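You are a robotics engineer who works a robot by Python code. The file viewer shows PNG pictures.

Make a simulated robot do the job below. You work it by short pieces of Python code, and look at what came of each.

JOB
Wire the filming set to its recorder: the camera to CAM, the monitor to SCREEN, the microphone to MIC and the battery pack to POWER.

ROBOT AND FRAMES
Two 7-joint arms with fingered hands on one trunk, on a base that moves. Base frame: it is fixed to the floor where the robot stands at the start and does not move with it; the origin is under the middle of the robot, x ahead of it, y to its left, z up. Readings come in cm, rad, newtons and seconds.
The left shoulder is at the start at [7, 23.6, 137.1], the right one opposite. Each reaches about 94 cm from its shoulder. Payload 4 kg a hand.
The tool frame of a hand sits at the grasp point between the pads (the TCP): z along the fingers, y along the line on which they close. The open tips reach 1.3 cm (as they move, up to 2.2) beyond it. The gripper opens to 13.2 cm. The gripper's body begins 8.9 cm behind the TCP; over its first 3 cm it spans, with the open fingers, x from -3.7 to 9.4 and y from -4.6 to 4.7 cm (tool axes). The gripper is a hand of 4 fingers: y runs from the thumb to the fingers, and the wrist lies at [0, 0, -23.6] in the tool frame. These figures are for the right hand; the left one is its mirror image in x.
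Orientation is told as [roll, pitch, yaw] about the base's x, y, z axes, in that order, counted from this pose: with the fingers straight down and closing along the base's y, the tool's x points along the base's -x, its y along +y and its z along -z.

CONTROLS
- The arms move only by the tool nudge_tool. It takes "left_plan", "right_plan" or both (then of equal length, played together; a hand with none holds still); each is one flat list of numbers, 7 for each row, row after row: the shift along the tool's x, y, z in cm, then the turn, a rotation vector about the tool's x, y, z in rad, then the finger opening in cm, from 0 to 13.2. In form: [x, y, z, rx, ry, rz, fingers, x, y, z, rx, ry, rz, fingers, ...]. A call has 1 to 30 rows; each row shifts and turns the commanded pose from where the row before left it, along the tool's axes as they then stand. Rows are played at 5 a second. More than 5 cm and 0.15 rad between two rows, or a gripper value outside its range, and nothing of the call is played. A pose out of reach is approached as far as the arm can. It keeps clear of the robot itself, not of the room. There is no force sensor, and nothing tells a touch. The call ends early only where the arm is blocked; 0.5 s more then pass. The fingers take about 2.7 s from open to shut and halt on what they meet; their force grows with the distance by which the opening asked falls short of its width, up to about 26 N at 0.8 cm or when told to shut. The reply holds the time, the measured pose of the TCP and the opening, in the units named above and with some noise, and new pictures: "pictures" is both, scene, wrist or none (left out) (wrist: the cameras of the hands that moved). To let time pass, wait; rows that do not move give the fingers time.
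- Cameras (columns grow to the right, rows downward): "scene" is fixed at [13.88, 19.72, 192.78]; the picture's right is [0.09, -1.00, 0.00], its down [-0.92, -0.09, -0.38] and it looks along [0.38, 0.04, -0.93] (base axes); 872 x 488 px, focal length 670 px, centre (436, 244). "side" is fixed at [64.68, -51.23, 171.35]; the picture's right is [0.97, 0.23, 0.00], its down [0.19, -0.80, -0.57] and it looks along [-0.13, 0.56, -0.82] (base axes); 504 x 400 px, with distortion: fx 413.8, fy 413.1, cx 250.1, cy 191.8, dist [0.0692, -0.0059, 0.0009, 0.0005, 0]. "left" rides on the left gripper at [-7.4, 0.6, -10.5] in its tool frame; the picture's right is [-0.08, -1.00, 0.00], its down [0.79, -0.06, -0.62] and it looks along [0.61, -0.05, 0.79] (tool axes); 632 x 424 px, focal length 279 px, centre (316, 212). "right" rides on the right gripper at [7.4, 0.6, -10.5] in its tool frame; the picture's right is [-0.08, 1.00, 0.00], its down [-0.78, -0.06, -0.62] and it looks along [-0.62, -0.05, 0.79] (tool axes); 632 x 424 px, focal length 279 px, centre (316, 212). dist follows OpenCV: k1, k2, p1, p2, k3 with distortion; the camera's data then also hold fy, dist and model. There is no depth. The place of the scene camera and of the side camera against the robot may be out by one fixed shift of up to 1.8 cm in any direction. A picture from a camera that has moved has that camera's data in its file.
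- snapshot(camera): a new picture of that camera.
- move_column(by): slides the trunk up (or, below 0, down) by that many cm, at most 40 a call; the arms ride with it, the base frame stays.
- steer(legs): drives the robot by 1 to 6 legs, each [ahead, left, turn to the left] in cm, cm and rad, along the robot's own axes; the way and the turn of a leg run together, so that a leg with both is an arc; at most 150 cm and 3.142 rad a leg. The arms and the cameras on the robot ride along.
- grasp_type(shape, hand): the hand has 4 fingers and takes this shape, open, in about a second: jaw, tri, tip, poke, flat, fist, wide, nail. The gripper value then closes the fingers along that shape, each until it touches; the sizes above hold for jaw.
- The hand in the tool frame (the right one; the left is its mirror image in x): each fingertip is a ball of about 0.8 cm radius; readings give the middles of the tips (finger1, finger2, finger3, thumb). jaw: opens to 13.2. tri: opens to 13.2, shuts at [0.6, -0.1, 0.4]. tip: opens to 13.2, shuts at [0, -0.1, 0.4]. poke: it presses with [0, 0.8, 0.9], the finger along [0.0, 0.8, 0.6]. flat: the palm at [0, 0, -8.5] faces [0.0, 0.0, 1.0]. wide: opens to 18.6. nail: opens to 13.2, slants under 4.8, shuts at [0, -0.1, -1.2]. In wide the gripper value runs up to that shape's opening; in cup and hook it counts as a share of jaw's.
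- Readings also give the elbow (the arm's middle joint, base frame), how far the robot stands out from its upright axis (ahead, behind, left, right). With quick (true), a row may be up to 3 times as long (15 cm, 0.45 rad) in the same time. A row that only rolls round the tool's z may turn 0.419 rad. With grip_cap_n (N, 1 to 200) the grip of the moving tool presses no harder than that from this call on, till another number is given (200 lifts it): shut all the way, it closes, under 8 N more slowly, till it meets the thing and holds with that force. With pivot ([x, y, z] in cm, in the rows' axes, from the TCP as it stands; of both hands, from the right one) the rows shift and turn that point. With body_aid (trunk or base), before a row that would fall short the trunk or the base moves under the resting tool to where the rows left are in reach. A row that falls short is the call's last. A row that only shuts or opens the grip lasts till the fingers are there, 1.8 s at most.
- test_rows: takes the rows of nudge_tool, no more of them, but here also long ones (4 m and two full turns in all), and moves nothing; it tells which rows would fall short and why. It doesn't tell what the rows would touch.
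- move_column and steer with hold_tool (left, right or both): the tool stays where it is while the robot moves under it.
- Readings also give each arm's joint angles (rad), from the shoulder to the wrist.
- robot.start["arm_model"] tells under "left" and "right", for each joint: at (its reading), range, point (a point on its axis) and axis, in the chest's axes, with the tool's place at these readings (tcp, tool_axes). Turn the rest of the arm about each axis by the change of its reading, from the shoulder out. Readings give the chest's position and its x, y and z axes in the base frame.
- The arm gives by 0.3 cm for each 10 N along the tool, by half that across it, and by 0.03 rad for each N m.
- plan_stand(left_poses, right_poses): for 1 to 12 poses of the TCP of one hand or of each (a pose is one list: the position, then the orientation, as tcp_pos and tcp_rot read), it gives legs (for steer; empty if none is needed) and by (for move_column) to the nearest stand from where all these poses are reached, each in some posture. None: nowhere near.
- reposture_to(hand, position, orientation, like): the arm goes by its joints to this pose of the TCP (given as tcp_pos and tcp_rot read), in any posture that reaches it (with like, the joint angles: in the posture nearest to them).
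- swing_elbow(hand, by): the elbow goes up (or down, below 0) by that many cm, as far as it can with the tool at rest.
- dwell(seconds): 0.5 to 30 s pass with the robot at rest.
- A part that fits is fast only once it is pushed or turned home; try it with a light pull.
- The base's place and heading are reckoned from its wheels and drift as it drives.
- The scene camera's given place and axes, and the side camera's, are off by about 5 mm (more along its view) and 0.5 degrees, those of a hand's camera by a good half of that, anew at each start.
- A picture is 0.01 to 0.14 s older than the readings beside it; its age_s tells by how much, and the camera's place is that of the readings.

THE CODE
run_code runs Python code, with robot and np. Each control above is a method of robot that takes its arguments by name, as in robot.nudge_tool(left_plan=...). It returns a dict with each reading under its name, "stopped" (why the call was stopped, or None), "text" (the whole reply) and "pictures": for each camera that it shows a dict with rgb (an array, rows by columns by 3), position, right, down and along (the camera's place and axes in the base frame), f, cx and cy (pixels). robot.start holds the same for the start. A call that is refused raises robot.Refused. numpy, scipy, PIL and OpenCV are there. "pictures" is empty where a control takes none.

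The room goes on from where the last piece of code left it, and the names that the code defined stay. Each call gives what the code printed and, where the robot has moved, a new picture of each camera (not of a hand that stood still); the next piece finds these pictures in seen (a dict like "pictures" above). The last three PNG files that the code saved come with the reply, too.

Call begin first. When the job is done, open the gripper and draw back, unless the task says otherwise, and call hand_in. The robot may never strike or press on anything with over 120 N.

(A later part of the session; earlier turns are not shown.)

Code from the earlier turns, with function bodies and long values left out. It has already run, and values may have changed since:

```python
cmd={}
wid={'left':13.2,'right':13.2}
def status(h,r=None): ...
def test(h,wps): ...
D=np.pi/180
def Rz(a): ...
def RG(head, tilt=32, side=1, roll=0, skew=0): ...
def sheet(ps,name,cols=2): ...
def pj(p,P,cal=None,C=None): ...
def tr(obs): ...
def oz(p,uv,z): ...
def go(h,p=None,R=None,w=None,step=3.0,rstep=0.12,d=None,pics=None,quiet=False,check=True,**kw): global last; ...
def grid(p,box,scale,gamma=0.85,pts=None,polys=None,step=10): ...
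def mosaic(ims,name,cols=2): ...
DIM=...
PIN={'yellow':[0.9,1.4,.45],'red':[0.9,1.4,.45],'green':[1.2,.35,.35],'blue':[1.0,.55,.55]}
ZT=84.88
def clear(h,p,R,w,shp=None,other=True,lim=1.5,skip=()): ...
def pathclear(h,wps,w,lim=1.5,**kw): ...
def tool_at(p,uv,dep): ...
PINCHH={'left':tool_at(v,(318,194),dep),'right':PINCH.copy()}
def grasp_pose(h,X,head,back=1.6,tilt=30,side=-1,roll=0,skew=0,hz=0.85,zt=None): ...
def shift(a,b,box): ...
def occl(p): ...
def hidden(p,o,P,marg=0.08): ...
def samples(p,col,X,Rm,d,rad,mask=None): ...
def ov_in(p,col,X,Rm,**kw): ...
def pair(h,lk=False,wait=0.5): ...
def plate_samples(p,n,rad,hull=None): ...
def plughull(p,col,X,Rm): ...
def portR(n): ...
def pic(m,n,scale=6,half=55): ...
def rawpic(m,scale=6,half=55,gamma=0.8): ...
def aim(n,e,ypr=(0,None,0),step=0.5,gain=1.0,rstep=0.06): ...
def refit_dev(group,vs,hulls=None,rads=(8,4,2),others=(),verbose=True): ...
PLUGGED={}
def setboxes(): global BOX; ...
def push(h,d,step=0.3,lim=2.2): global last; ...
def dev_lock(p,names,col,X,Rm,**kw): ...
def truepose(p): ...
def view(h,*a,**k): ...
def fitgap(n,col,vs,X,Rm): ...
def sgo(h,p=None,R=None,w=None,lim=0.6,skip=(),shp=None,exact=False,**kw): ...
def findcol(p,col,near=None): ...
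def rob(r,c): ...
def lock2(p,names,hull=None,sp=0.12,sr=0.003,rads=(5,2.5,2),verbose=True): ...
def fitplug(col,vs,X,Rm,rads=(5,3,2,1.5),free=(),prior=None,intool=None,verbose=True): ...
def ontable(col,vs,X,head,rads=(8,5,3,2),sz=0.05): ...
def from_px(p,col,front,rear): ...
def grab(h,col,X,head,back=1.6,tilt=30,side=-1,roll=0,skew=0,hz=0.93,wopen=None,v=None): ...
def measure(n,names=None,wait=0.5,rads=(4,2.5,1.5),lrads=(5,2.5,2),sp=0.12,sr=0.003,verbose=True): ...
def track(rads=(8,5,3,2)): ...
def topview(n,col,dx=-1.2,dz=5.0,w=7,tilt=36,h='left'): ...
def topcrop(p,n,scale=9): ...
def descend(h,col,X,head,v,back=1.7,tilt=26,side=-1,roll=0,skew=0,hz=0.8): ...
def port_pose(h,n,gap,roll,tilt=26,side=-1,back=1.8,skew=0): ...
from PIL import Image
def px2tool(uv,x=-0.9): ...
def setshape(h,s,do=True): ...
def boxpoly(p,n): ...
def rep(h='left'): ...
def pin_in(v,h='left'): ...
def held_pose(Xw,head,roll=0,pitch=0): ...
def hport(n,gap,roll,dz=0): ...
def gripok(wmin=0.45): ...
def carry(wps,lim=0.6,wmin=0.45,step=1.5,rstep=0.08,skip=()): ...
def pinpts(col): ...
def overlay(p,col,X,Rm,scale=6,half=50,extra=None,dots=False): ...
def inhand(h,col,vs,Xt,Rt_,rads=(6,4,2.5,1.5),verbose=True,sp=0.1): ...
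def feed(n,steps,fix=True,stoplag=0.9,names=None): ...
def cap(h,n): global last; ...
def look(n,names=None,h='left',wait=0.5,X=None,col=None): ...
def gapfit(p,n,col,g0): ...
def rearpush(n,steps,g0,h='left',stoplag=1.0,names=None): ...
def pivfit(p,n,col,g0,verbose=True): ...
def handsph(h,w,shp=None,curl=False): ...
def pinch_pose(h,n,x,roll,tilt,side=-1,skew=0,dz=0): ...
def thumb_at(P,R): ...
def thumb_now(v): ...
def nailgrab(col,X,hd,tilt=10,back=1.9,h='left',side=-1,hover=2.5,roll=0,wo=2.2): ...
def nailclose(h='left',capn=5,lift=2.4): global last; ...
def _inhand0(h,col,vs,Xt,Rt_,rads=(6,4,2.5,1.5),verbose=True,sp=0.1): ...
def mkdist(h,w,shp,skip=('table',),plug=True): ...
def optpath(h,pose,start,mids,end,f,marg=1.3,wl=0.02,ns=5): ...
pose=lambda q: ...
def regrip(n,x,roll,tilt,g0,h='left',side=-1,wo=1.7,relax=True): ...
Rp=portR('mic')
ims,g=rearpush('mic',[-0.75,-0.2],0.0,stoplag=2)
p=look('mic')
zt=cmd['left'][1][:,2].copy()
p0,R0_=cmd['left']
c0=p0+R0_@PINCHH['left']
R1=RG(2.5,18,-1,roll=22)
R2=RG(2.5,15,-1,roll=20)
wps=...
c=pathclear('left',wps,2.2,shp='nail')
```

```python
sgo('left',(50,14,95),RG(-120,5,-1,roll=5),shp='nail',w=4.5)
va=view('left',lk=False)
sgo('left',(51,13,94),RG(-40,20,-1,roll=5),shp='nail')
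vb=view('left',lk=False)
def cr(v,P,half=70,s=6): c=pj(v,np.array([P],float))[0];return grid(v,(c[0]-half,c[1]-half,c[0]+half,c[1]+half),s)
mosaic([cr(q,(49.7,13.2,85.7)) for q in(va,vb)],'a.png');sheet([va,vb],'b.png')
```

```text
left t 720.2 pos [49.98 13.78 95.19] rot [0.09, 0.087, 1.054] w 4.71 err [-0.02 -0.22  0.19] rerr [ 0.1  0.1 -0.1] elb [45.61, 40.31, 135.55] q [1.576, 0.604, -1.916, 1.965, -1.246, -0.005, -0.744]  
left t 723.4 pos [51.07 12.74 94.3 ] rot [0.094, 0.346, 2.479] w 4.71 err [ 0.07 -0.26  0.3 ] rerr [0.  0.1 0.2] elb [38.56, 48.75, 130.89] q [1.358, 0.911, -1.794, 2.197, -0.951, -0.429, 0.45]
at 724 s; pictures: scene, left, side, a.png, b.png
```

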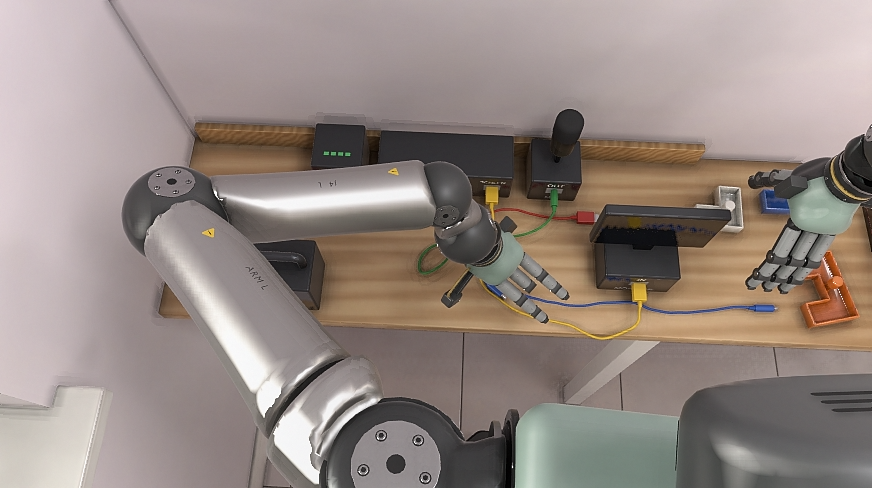

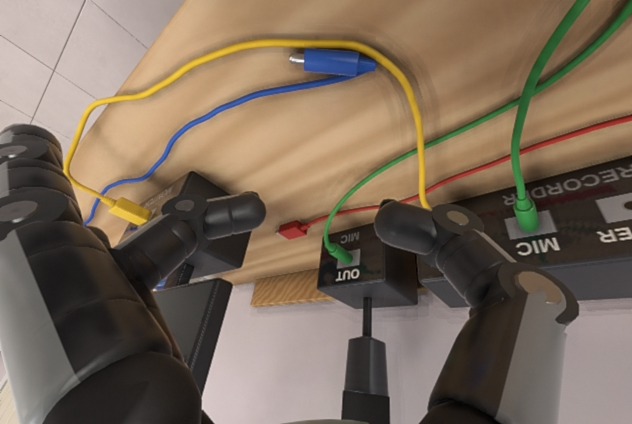

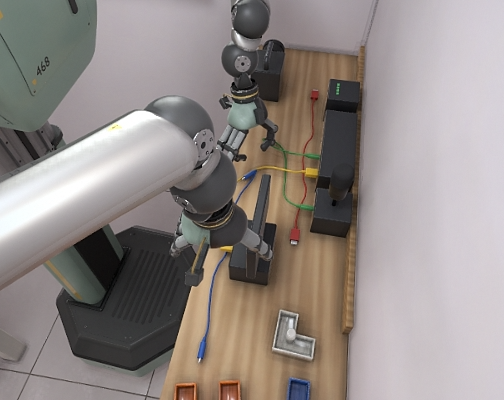

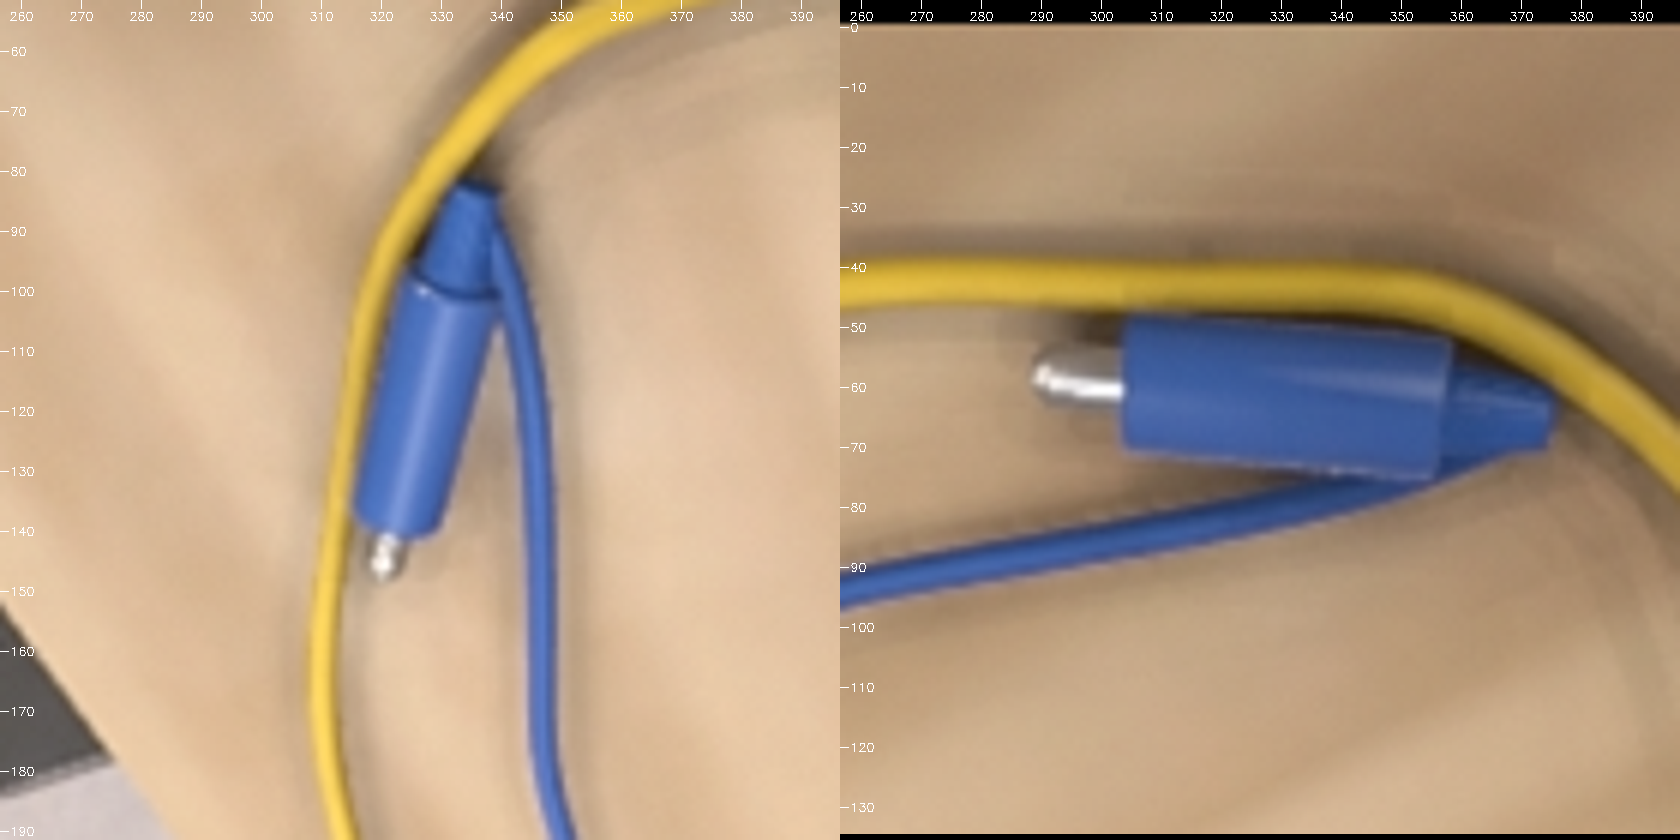

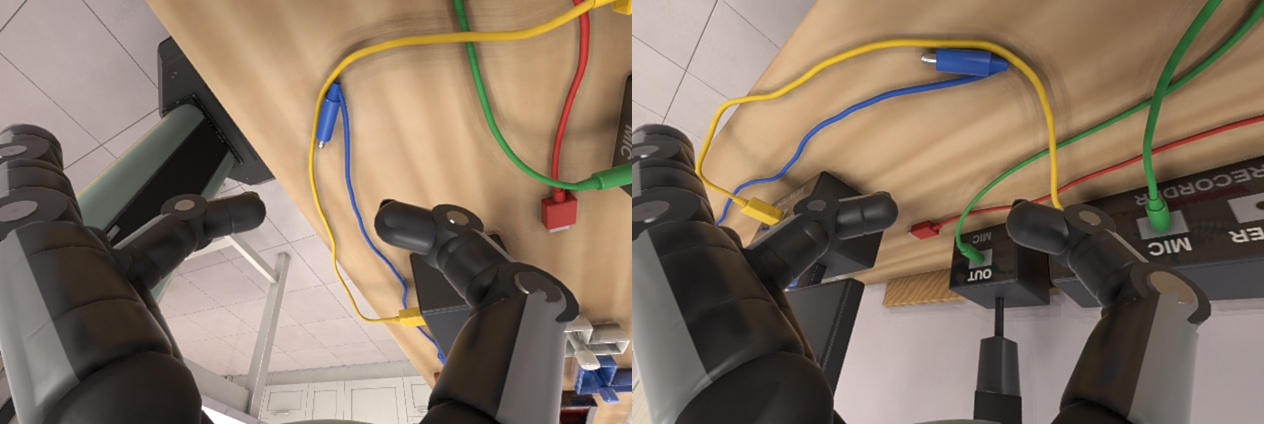

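```python
print('front',tr([(va,(322.5,137)),(vb,(303.5,59))]) if False else '')
X,hd=from_px(va,'blue',(322.5,137),(332,99));print(X,hd)
X,Rm,d=fitplug('blue',[va,vb],X,Rz(hd),rads=(8,5,3,2),free=(0,1,3))
for uv in [(333,74),(320,95),(314,120),(310,150),(311,180),(318,210),(331,240)]: print('y',oz(va,uv,ZT+.26))
for uv in [(341,98),(345,120),(347,150),(348,180),(357,210),(368,240)]: print('b',oz(va,uv,ZT+.26))
Dsave=DIM['blue'].copy();DIM['blue']=d
mosaic([overlay(q,'blue',X,Rm,scale=7,half=50) for q in(va,vb)],'a.png');DIM['blue']=Dsave
```

```text
front 
[48.87 12.24 85.58] -127.35037403577164
blue X [48.83 12.17 85.43] ypr [-127.25   -0.75   -0.  ] n [74, 87] med|r| 0.15 ('dims', array([3.43, 1.2 , 1.13, 0.6 , 0.38, 0.26]))
y [51.23 15.84 85.14]
y [49.89 14.96 85.14]
y [48.73 13.52 85.14]
y [47.37 11.41 85.14]
y [46.16  8.76 85.14]
y [45.25  5.4  85.14]
y [44.74  1.12 85.14]
b [51.13 14.2  85.14]
b [50.8  12.64 85.14]
b [50.06 10.31 85.14]
b [49.1   7.6  85.14]
b [48.66  4.12 85.14]
b [48.3  -0.13 85.14]
at 724 s; pictures: a.png
```

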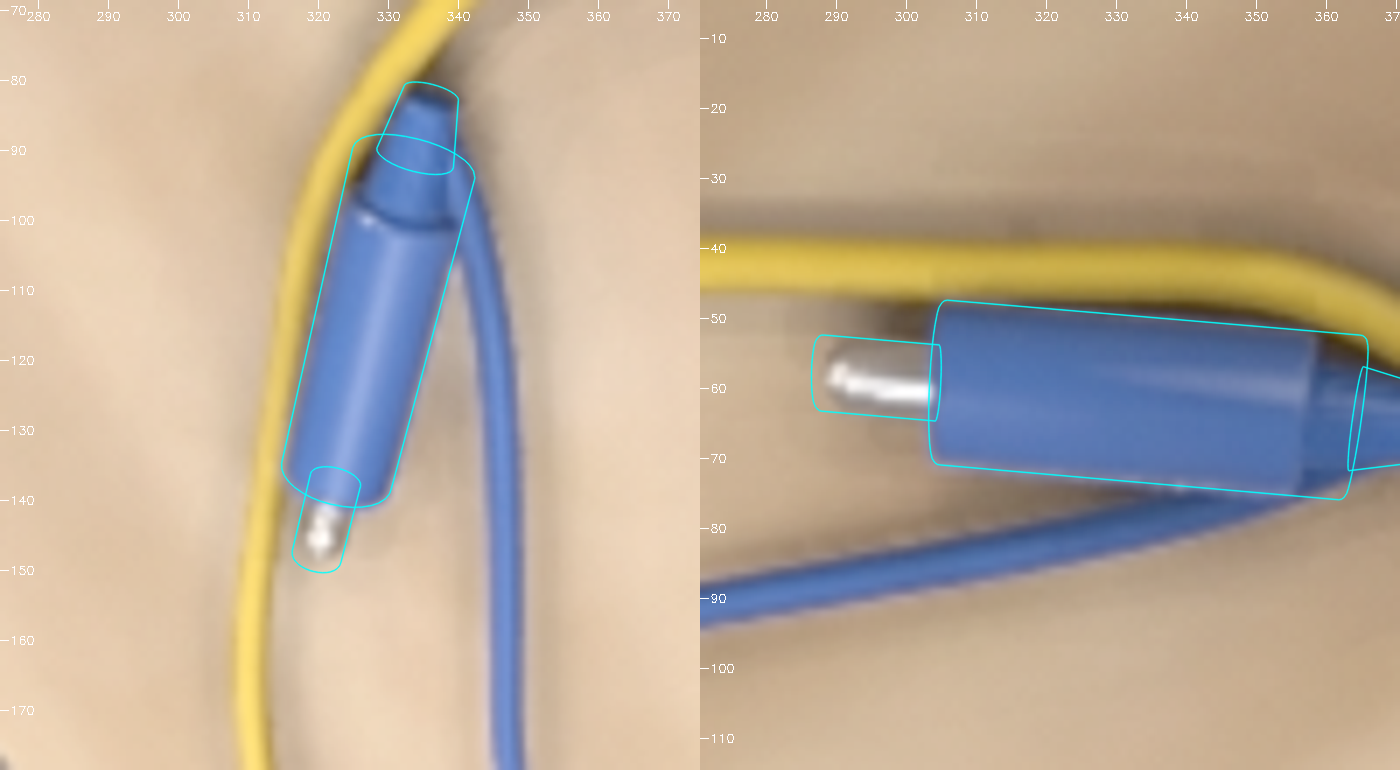

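```python
PIN['blue']=[0.93,0.55,0.55];DIM['blue']=DIM['green'].copy()
setshape('left','tip');R=RG(-95,0,-1,roll=18)
pts=[(47.9,9,ZT+5),(47.9,9,ZT+.9),(53,8.3,ZT+.9),(46.4,12.8,ZT+.9),(48.65,16,ZT+.9)]
wps=[(thumb_at(q,R),R) for q in pts];print(pathclear('left',wps,13.2));test('left',wps)
sgo('left',thumb_at((47.9,9,ZT+8),R),R,w=13.2,quiet=True);sgo('left',thumb_at((47.9,9,ZT+2.2),R),R,step=1.5,quiet=True)
v=view('left',lk=False);ims=[v]
push('left',np.array([47.9,9,ZT+0.95])-thumb_now(v),step=0.5);v=view('left',lk=False);print(thumb_now(v));rep()
push('left',(2.5,-0.3,0),step=0.5);v=view('left',lk=False);rep();ims.append(v)
push('left',(2.6,-0.4,0),step=0.5);v=view('left',lk=False);rep();ims.append(v)
push('left',(-2,0,0.2),step=0.7);v=view('left',lk=False,wait=1);rep();ims.append(v)
sheet(ims,'a.png')
```

```text
tip 13.18 [[-2.26, 10.21, -1.23], [-0.03, 7.47, 0.49], [2.29, 10.22, -1.17], [-0.03, -7.46, 0.49]]
[(0.04, 'table', 'th')]
7 every row is in reach
left fingertips at the last pose, as now bent (base frame): [[32.6, 19.5, 93.0], [34.6, 17.0, 90.5], [32.2, 14.9, 93.0], [48.6, 15.8, 86.1]]
[47.91  9.02 85.75]
t 731.0 lag [ 0.05 -0.35  0.2 ] tips [[-2.26, 10.21, -1.23], [-0.03, 7.47, 0.49], [2.29, 10.22, -1.17], [-0.03, -7.6, 0.39]] w 13.19
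t 733.1 lag [ 0.16 -0.23  0.18] tips [[-2.26, 10.21, -1.23], [-0.03, 7.47, 0.49], [2.29, 10.22, -1.17], [0.06, -7.65, 0.3]] w 13.09
t 735.2 lag [-0.05 -0.3   0.23] tips [[-2.26, 10.21, -1.23], [-0.03, 7.47, 0.49], [2.29, 10.22, -1.17], [-0.07, -7.57, 0.25]] w 13.08
t 737.5 lag [ 0.2  -0.17  0.19] tips [[-2.26, 10.21, -1.23], [-0.03, 7.47, 0.49], [2.29, 10.22, -1.17], [-0.07, -7.57, 0.25]] w 13.17
at 738 s; pictures: scene, left, side, a.png
```

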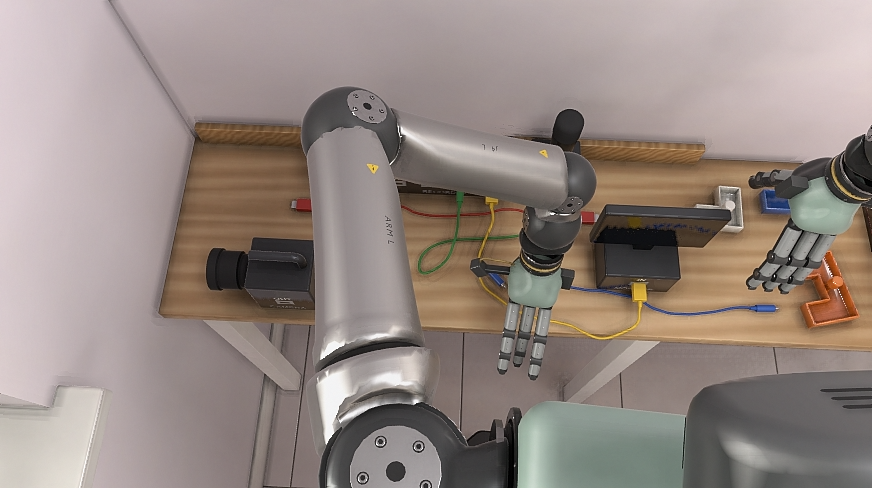

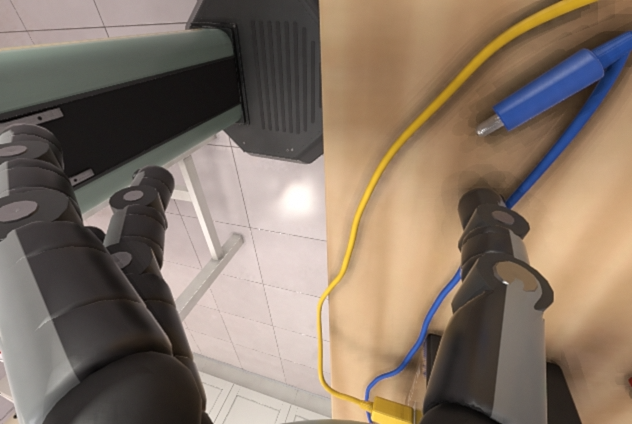

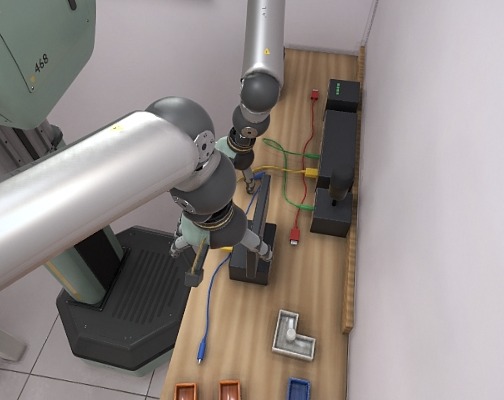

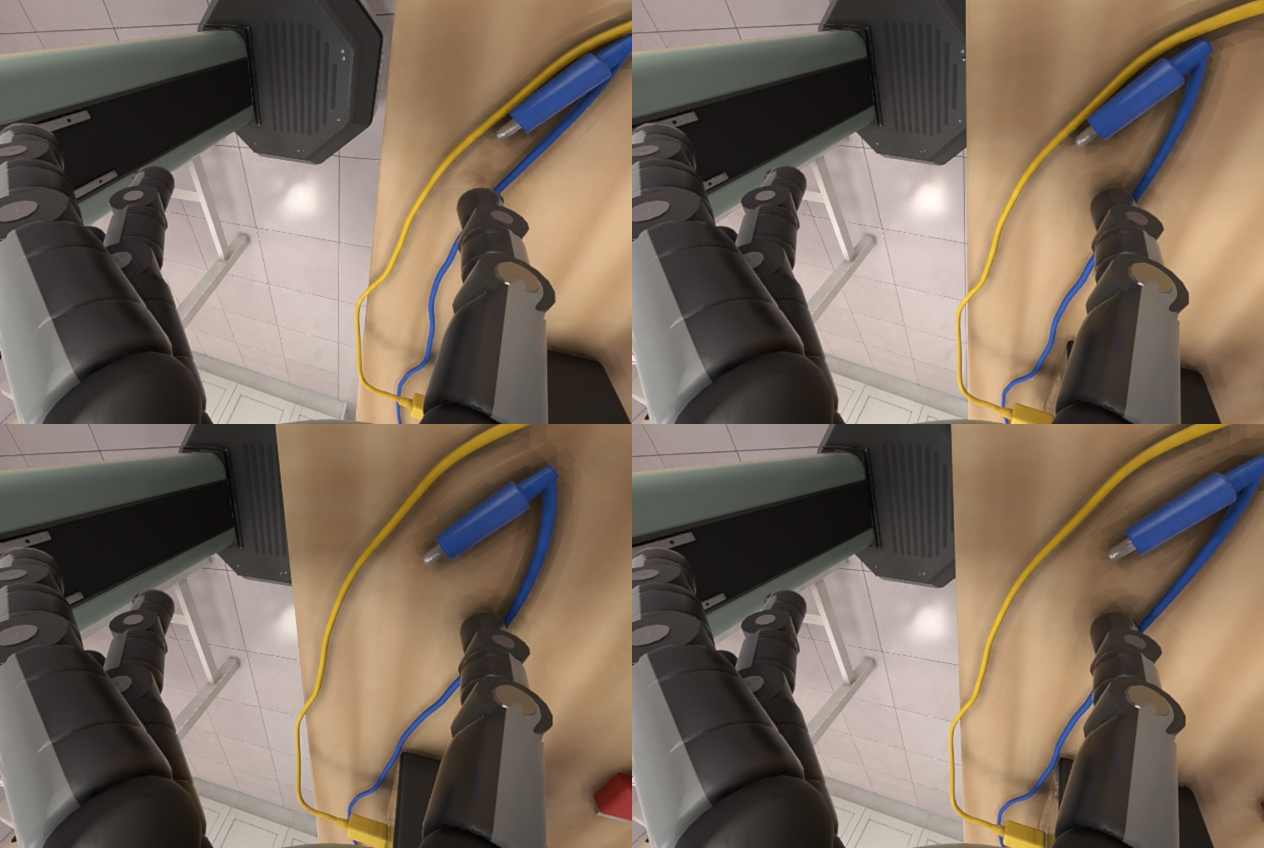

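```python
go('left',d=(0,0,3),step=1,quiet=True);v=view('left',lk=False,wait=1)
Image.fromarray(v['rgb']).resize((1264,848),Image.LANCZOS).save('a.png');print(thumb_now(v))
```

```text
[51.    8.44 88.9 ]
at 740 s; pictures: scene, left, side, a.png
```

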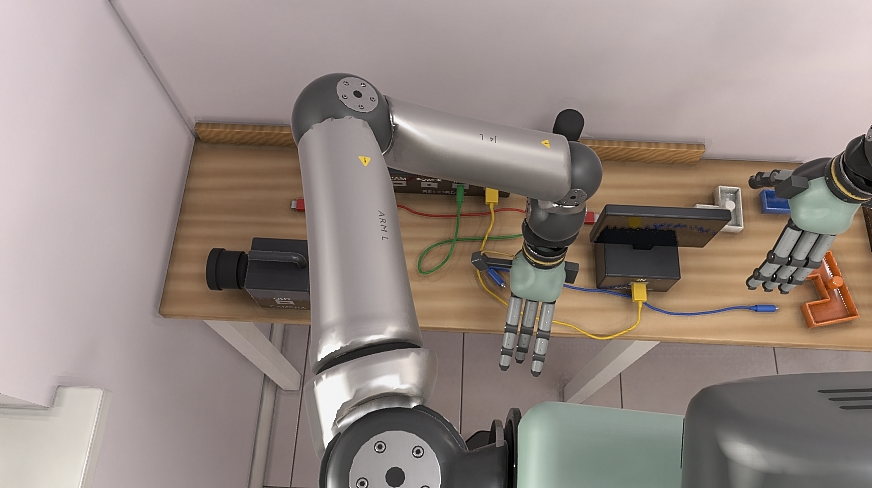

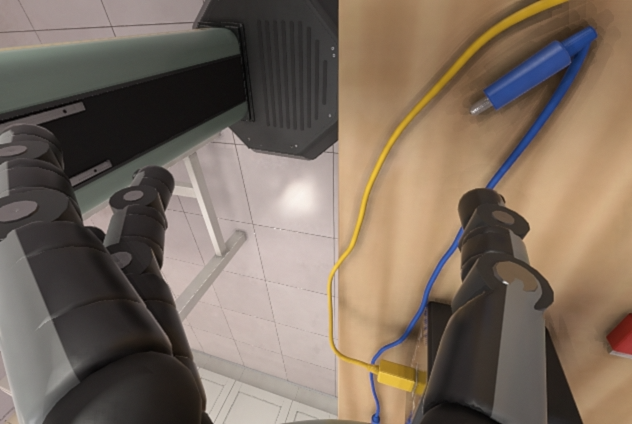

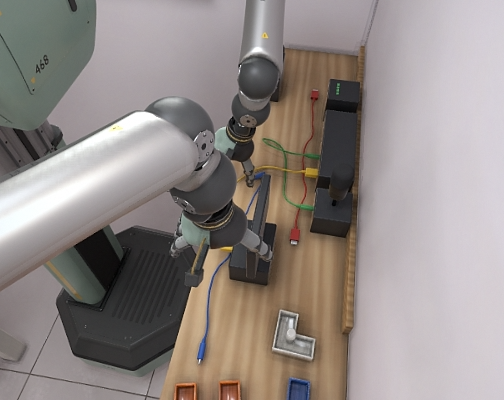

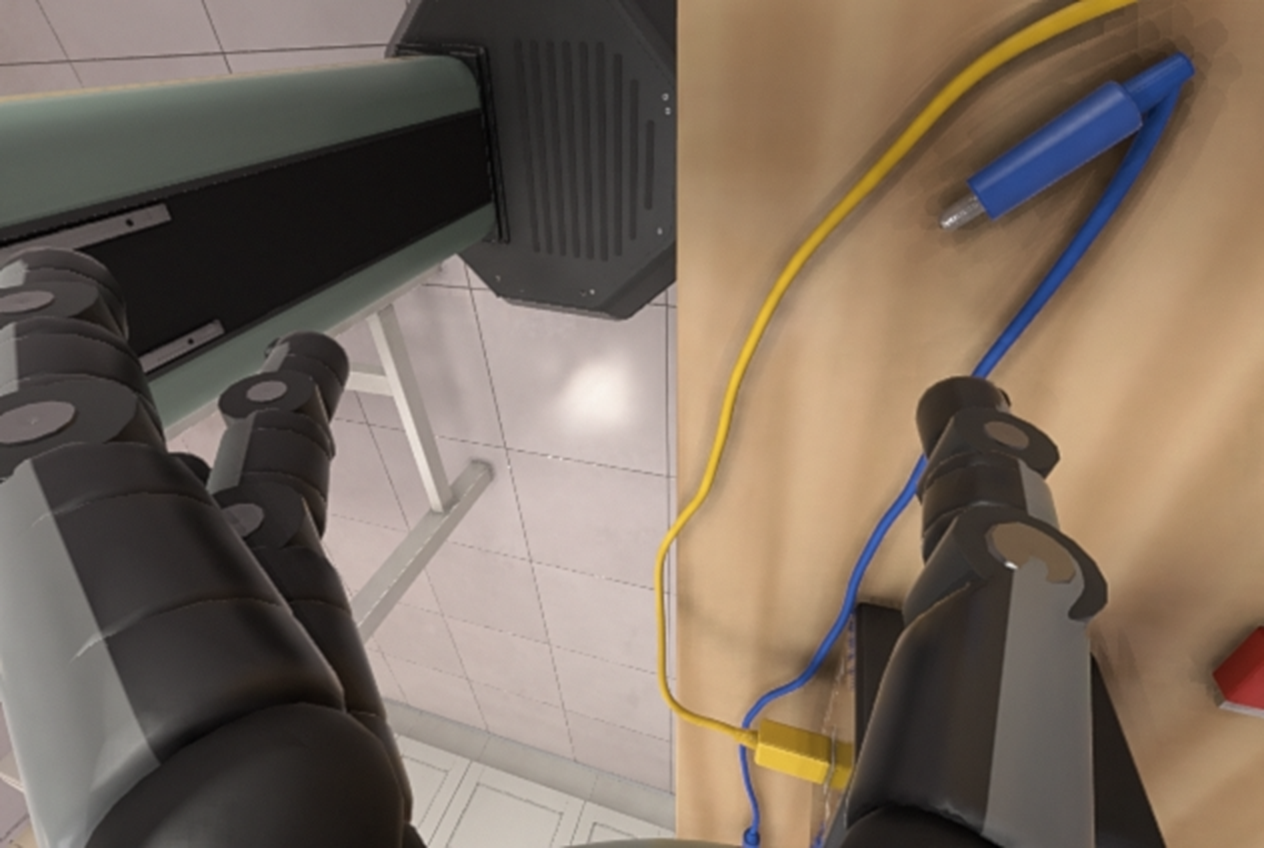

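```python
Q=np.array([oz(v,uv,ZT+.26) for uv in [(566,82),(535,126),(510,160),(492,183),(455,243),(432,285)]]);print(Q)
Yq=np.array([oz(v,uv,ZT+.26) for uv in [(520,16),(470,52),(420,105),(383,160),(358,225)]]);print(Yq)
X,hd=from_px(v,'blue',(491,101),(562,54));print(X,hd)
P=Q[2]*0.5+Q[3]*0.5;dirn=Q[3]-Q[1];hc=np.arctan2(dirn[1],dirn[0])/D;print(P,hc)
gp,gR=grasp_pose('left',P,hc,0,8,-1,hz=0.9);print(clear('left',gp,gR,1.6))
sgo('left',cmd['left'][0]+[2,0,2],quiet=True);go('left',w=1.6,quiet=True)
sgo('left',gp+[0,0,2.0],gR,w=1.6,step=1.5,quiet=True);v=view('left',lk=False)
t,Rt=truepose(v);c=t+Rt@PINCHH['left'];print(c)
mosaic([grid(v,(220,60,420,280),4,pts=[(pj(v,np.array([[c[0],c[1],ZT+.26]]))[0],(255,0,255))])],'a.png',1)
```

```text
[[53.56 13.22 85.14]
 [53.18 11.18 85.14]
 [52.77  9.28 85.14]
 [52.4   7.79 85.14]
 [51.76  2.95 85.14]
 [51.34 -1.61 85.14]]
[[50.82 15.63 85.14]
 [49.3  14.25 85.14]
 [47.61 11.72 85.14]
 [46.15  8.3  85.14]
 [45.08  2.86 85.14]]
[50.77 12.29 85.58] -134.19430916677337
[52.59  8.54 85.14] -102.85704781802542
[(0.07, 'table', 'f2'), (0.07, 'table', 'th'), (1.33, 'table', 'f1')]
[52.73  8.38 88.03]
at 746 s; pictures: scene, left, side, a.png
```

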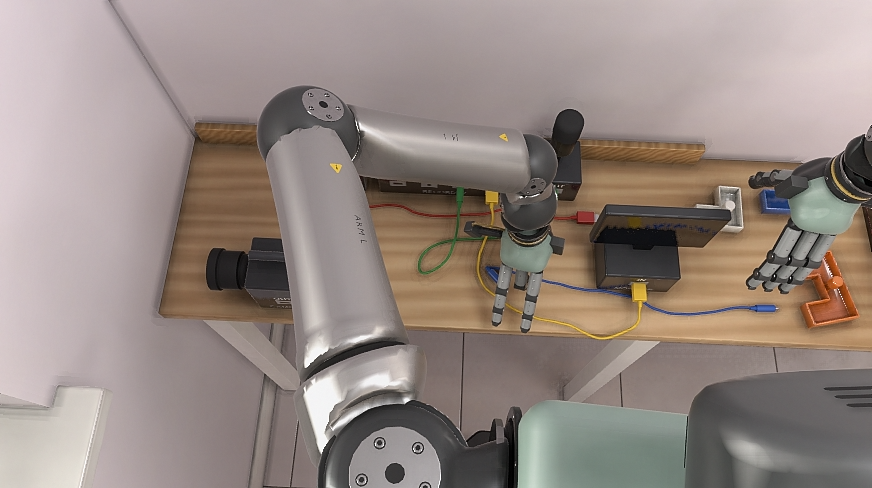

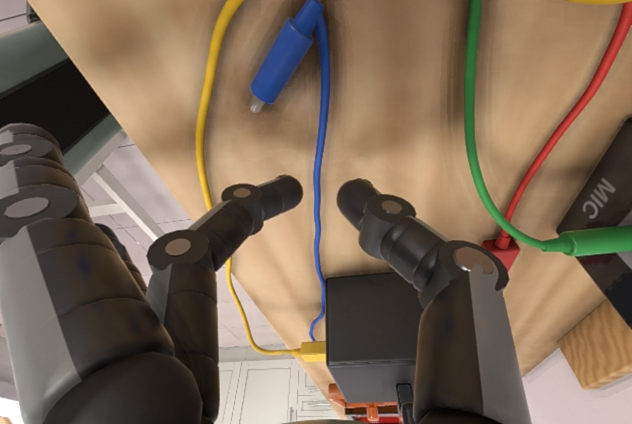

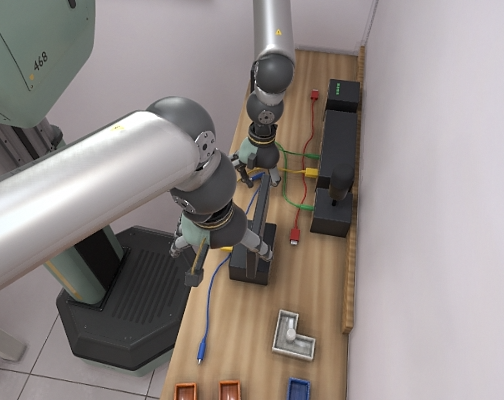

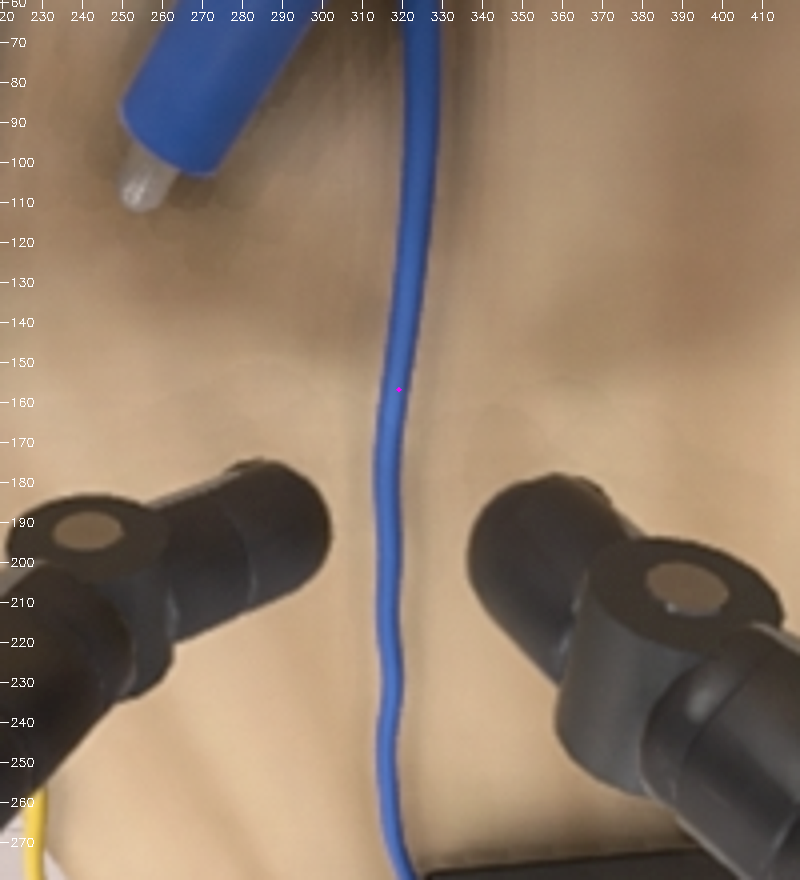

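```python
push('left',(-0.08,0,ZT+1.0-c[2]),step=0.6);v=view('left',lk=False);rep()
for k in range(2):
    push('left',(0,0,-0.2));v=view('left',lk=False);rep();t,Rt=truepose(v);print(t+Rt@PINCHH['left']-[0,0,ZT])
ims=[v]
last=robot.nudge_tool(left_plan=[0,0,0,0,0,0,0],grip_cap_n=10);wid['left']=0
v=view('left',lk=False);rep();ims.append(v)
push('left',(0,0,1.6),step=0.6);v=view('left',lk=False);rep();ims.append(v)
push('left',(0,0,2),step=0.8);v=view('left',lk=False);rep();ims.append(v)
mosaic([grid(q,(180,0,460,280),3,step=0) for q in ims],'a.png')
```

```text
t 747.8 lag [ 0.12 -0.07  0.34] tips [[-2.31, 10.33, -1.14], [0.01, 1.49, 0.55], [2.33, 10.01, -0.97], [-0.03, -1.69, 0.33]] w 1.59
t 748.9 lag [ 0.09 -0.06  0.55] tips [[-2.31, 10.33, -1.14], [0.01, 1.49, 0.55], [2.33, 10.01, -0.97], [-0.03, -1.69, 0.33]] w 1.61
[52.7   8.4   1.04]
t 749.9 lag [ 0.14 -0.08  0.73] tips [[-2.31, 10.33, -1.14], [0.01, 1.49, 0.55], [2.33, 10.01, -0.97], [0.05, -1.71, 0.31]] w 1.57
[52.7   8.39  0.95]
t 751.1 lag [ 0.52 -0.22  0.76] tips [[-2.31, 10.33, -1.14], [0.02, 0.52, 0.49], [2.37, 9.8, -0.87], [0.05, -1.13, 0.27]] w 0.0
t 753.1 lag [ 0.12 -0.14  0.12] tips [[-2.28, 8.65, -0.1], [0.03, 0.59, 0.67], [2.33, 9.07, -0.31], [0.03, -0.67, 0.43]] w 0.0
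t 755.1 lag [ 0.17 -0.14  0.15] tips [[-2.27, 8.44, 0.07], [0.03, 0.59, 0.67], [2.34, 8.7, 0.03], [0.06, -0.59, 0.44]] w 0.0
at 755 s; pictures: scene, left, side, a.png
```

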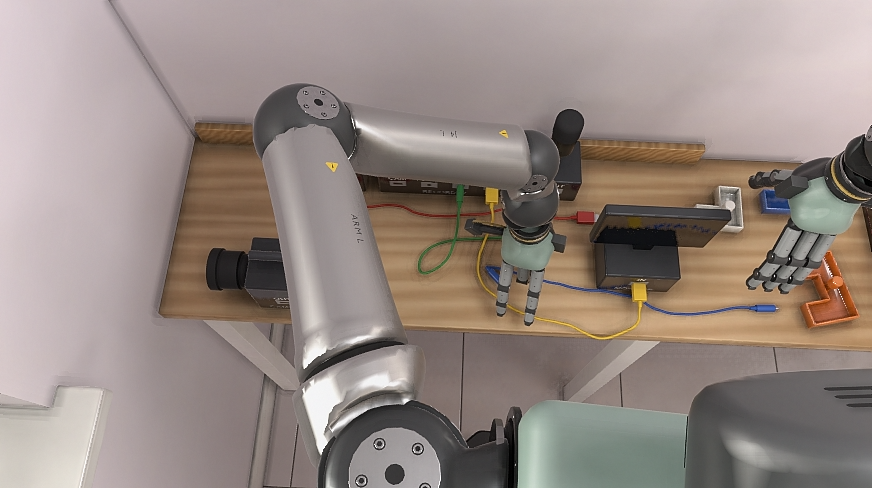

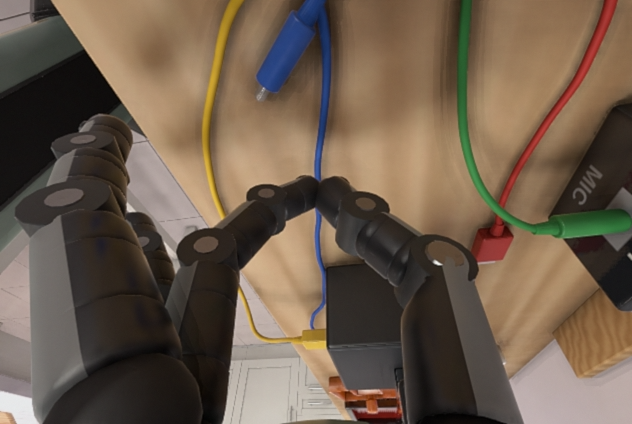

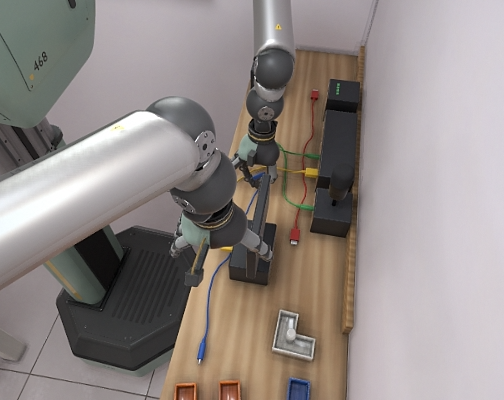

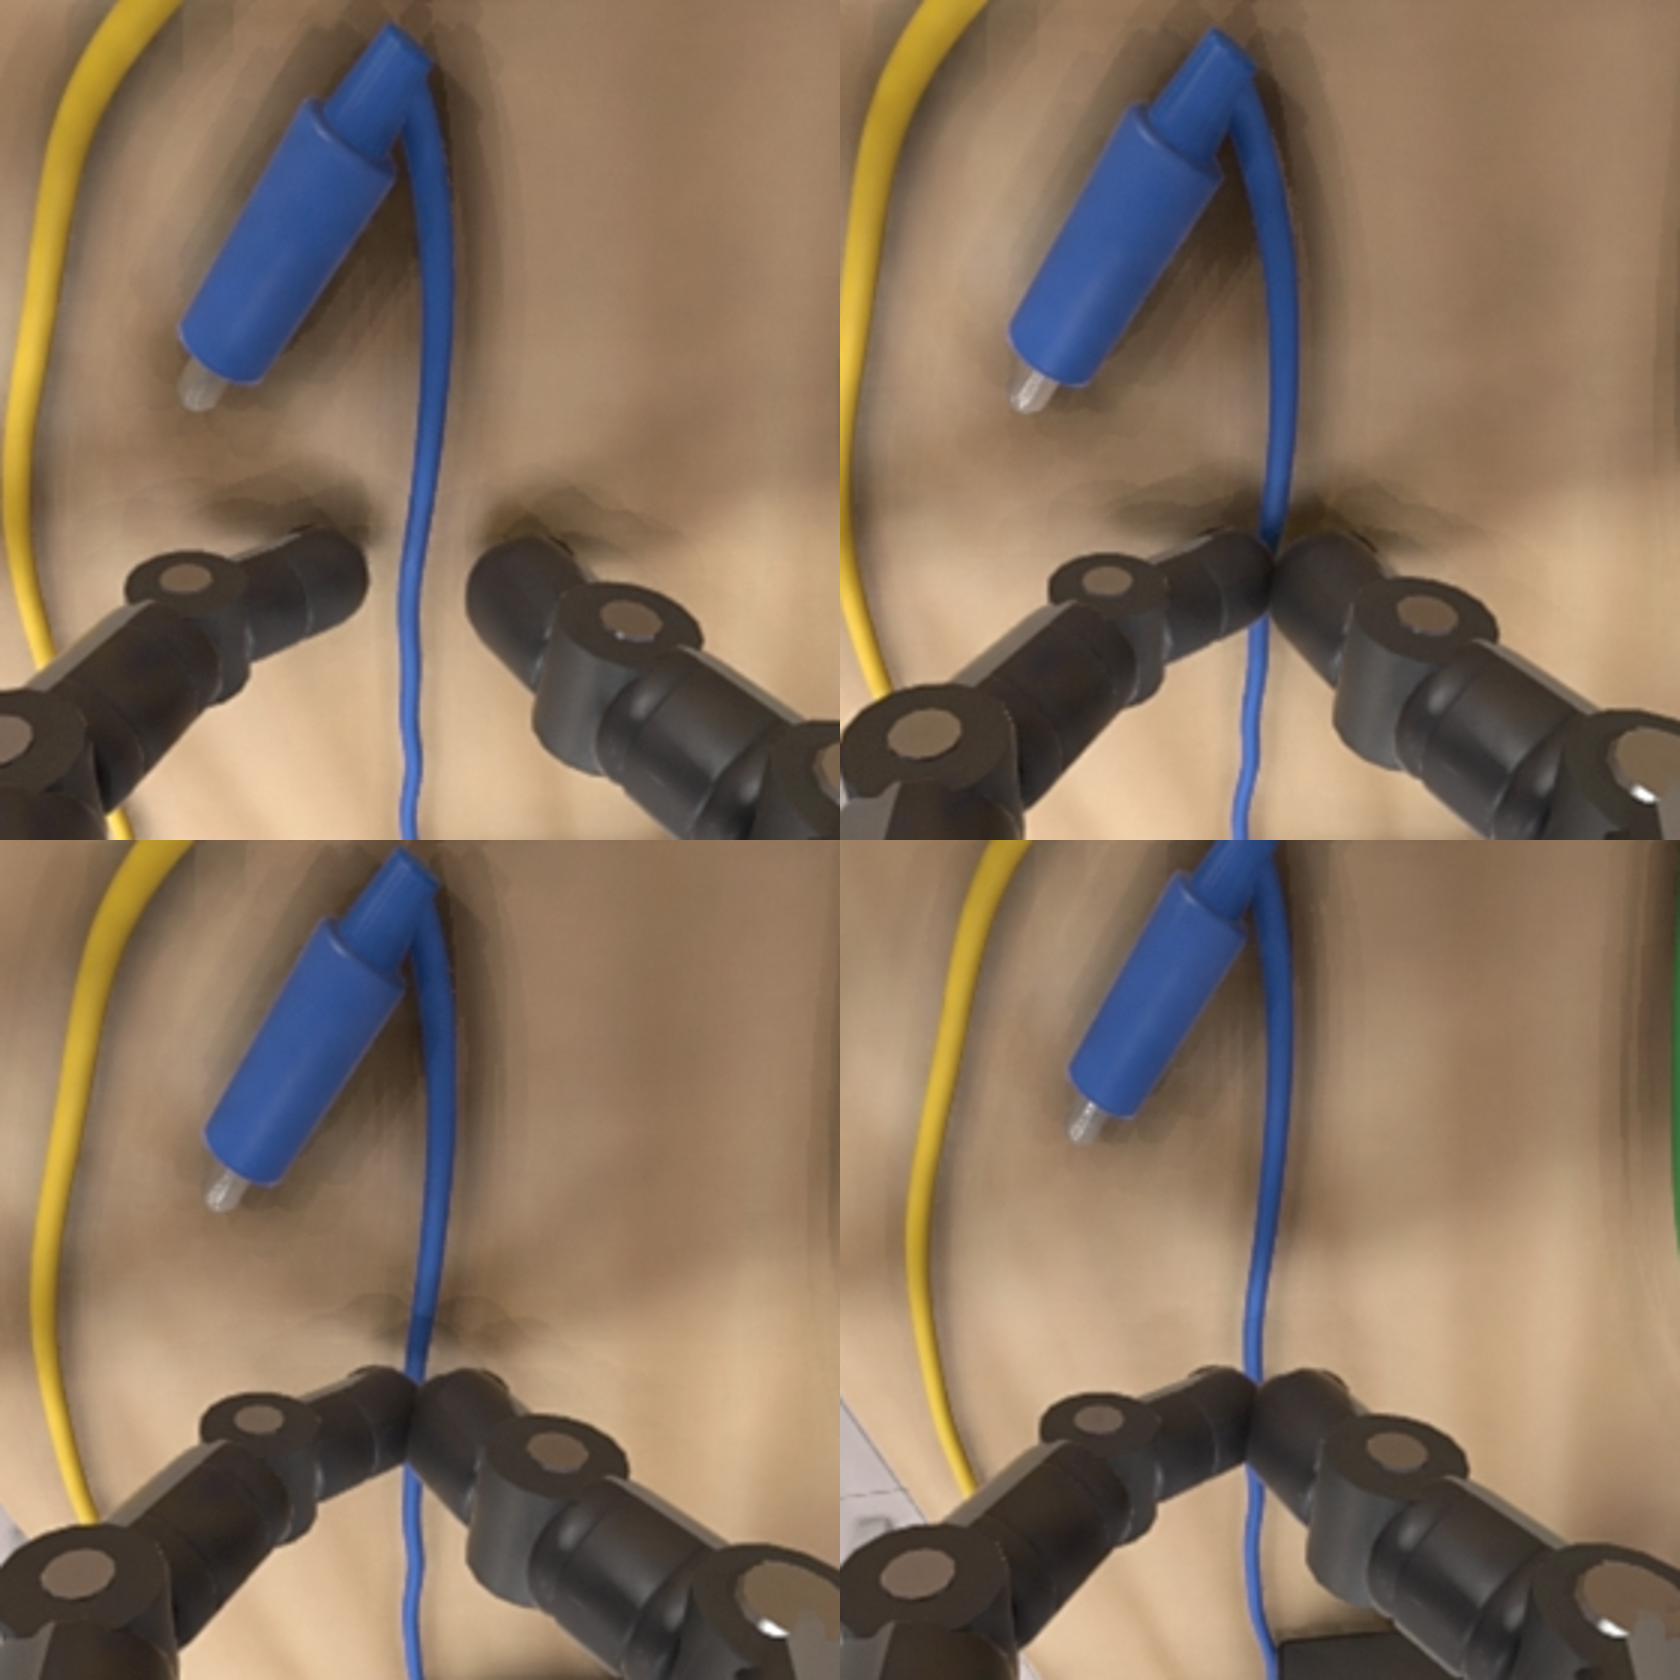

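```python
go('left',d=(0,0,1.5),quiet=True);setshape('left','nail');go('left',w=1.6,quiet=True,grip_cap_n=200)
gp,gR=grasp_pose('left',P,hc,0,0,-1,hz=0.9);print(clear('left',gp,gR,1.6))
sgo('left',gp+[0,0,1.6],gR,w=1.6,step=1.5,quiet=True);v=view('left',lk=False)
t,Rt=truepose(v);c=t+Rt@PINCHH['left'];print(c)
push('left',(52.62-c[0],0,ZT+0.95-c[2]),step=0.6);v=view('left',lk=False);rep()
push('left',(0,0,-0.2));v=view('left',lk=False);rep();t,Rt=truepose(v);print(t+Rt@PINCHH['left']-[0,0,ZT])
ims=[v]
last=robot.nudge_tool(left_plan=[0,0,0,0,0,0,0],grip_cap_n=12);wid['left']=0
v=view('left',lk=False,wait=1);rep();ims.append(v)
push('left',(0,0,1.6),step=0.6);v=view('left',lk=False);rep();ims.append(v)
push('left',(0,0,2),step=0.8);v=view('left',lk=False);rep();ims.append(v)
mosaic([grid(q,(180,0,460,280),3,step=0) for q in ims],'a.png')
```

```text
nail 13.21 [[-2.33, 10.23, -1.18], [0.0, 6.92, 0.71], [2.34, 9.82, -0.87], [-0.11, -6.96, 0.61]]
[(-0.01, 'table', 'f2'), (0.01, 'table', 'f1'), (0.05, 'table', 'f3'), (0.11, 'table', 'th')]
[52.7   8.35 87.62]
t 765.8 lag [ 0.15 -0.17  0.1 ] tips [[-2.31, 10.21, -1.1], [-0.03, 1.62, -1.08], [2.35, 10.26, -1.22], [-0.01, -1.77, -1.3]] w 1.62
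t 766.9 lag [ 0.17 -0.17  0.25] tips [[-2.31, 10.21, -1.1], [-0.03, 1.62, -1.08], [2.35, 10.26, -1.22], [0.0, -1.7, -1.35]] w 1.67
[52.61  8.34  0.88]
t 768.6 lag [ 0.2  -0.11  0.39] tips [[-2.2, 9.86, -0.83], [0.03, 0.49, -1.06], [2.28, 9.72, -0.82], [-0.04, -0.95, -1.1]] w 0.01
t 770.5 lag [0.06 0.02 0.14] tips [[-2.28, 8.86, -0.08], [0.03, 0.49, -1.06], [2.33, 8.11, 0.19], [-0.04, -0.95, -1.1]] w 0.01
t 772.2 lag [ 0.1  -0.15  0.19] tips [[-2.28, 8.86, -0.08], [0.03, 0.49, -1.06], [2.32, 7.77, 0.42], [-0.04, -0.95, -1.1]] w 0.01
at 772 s; pictures: scene, left, side, a.png
```

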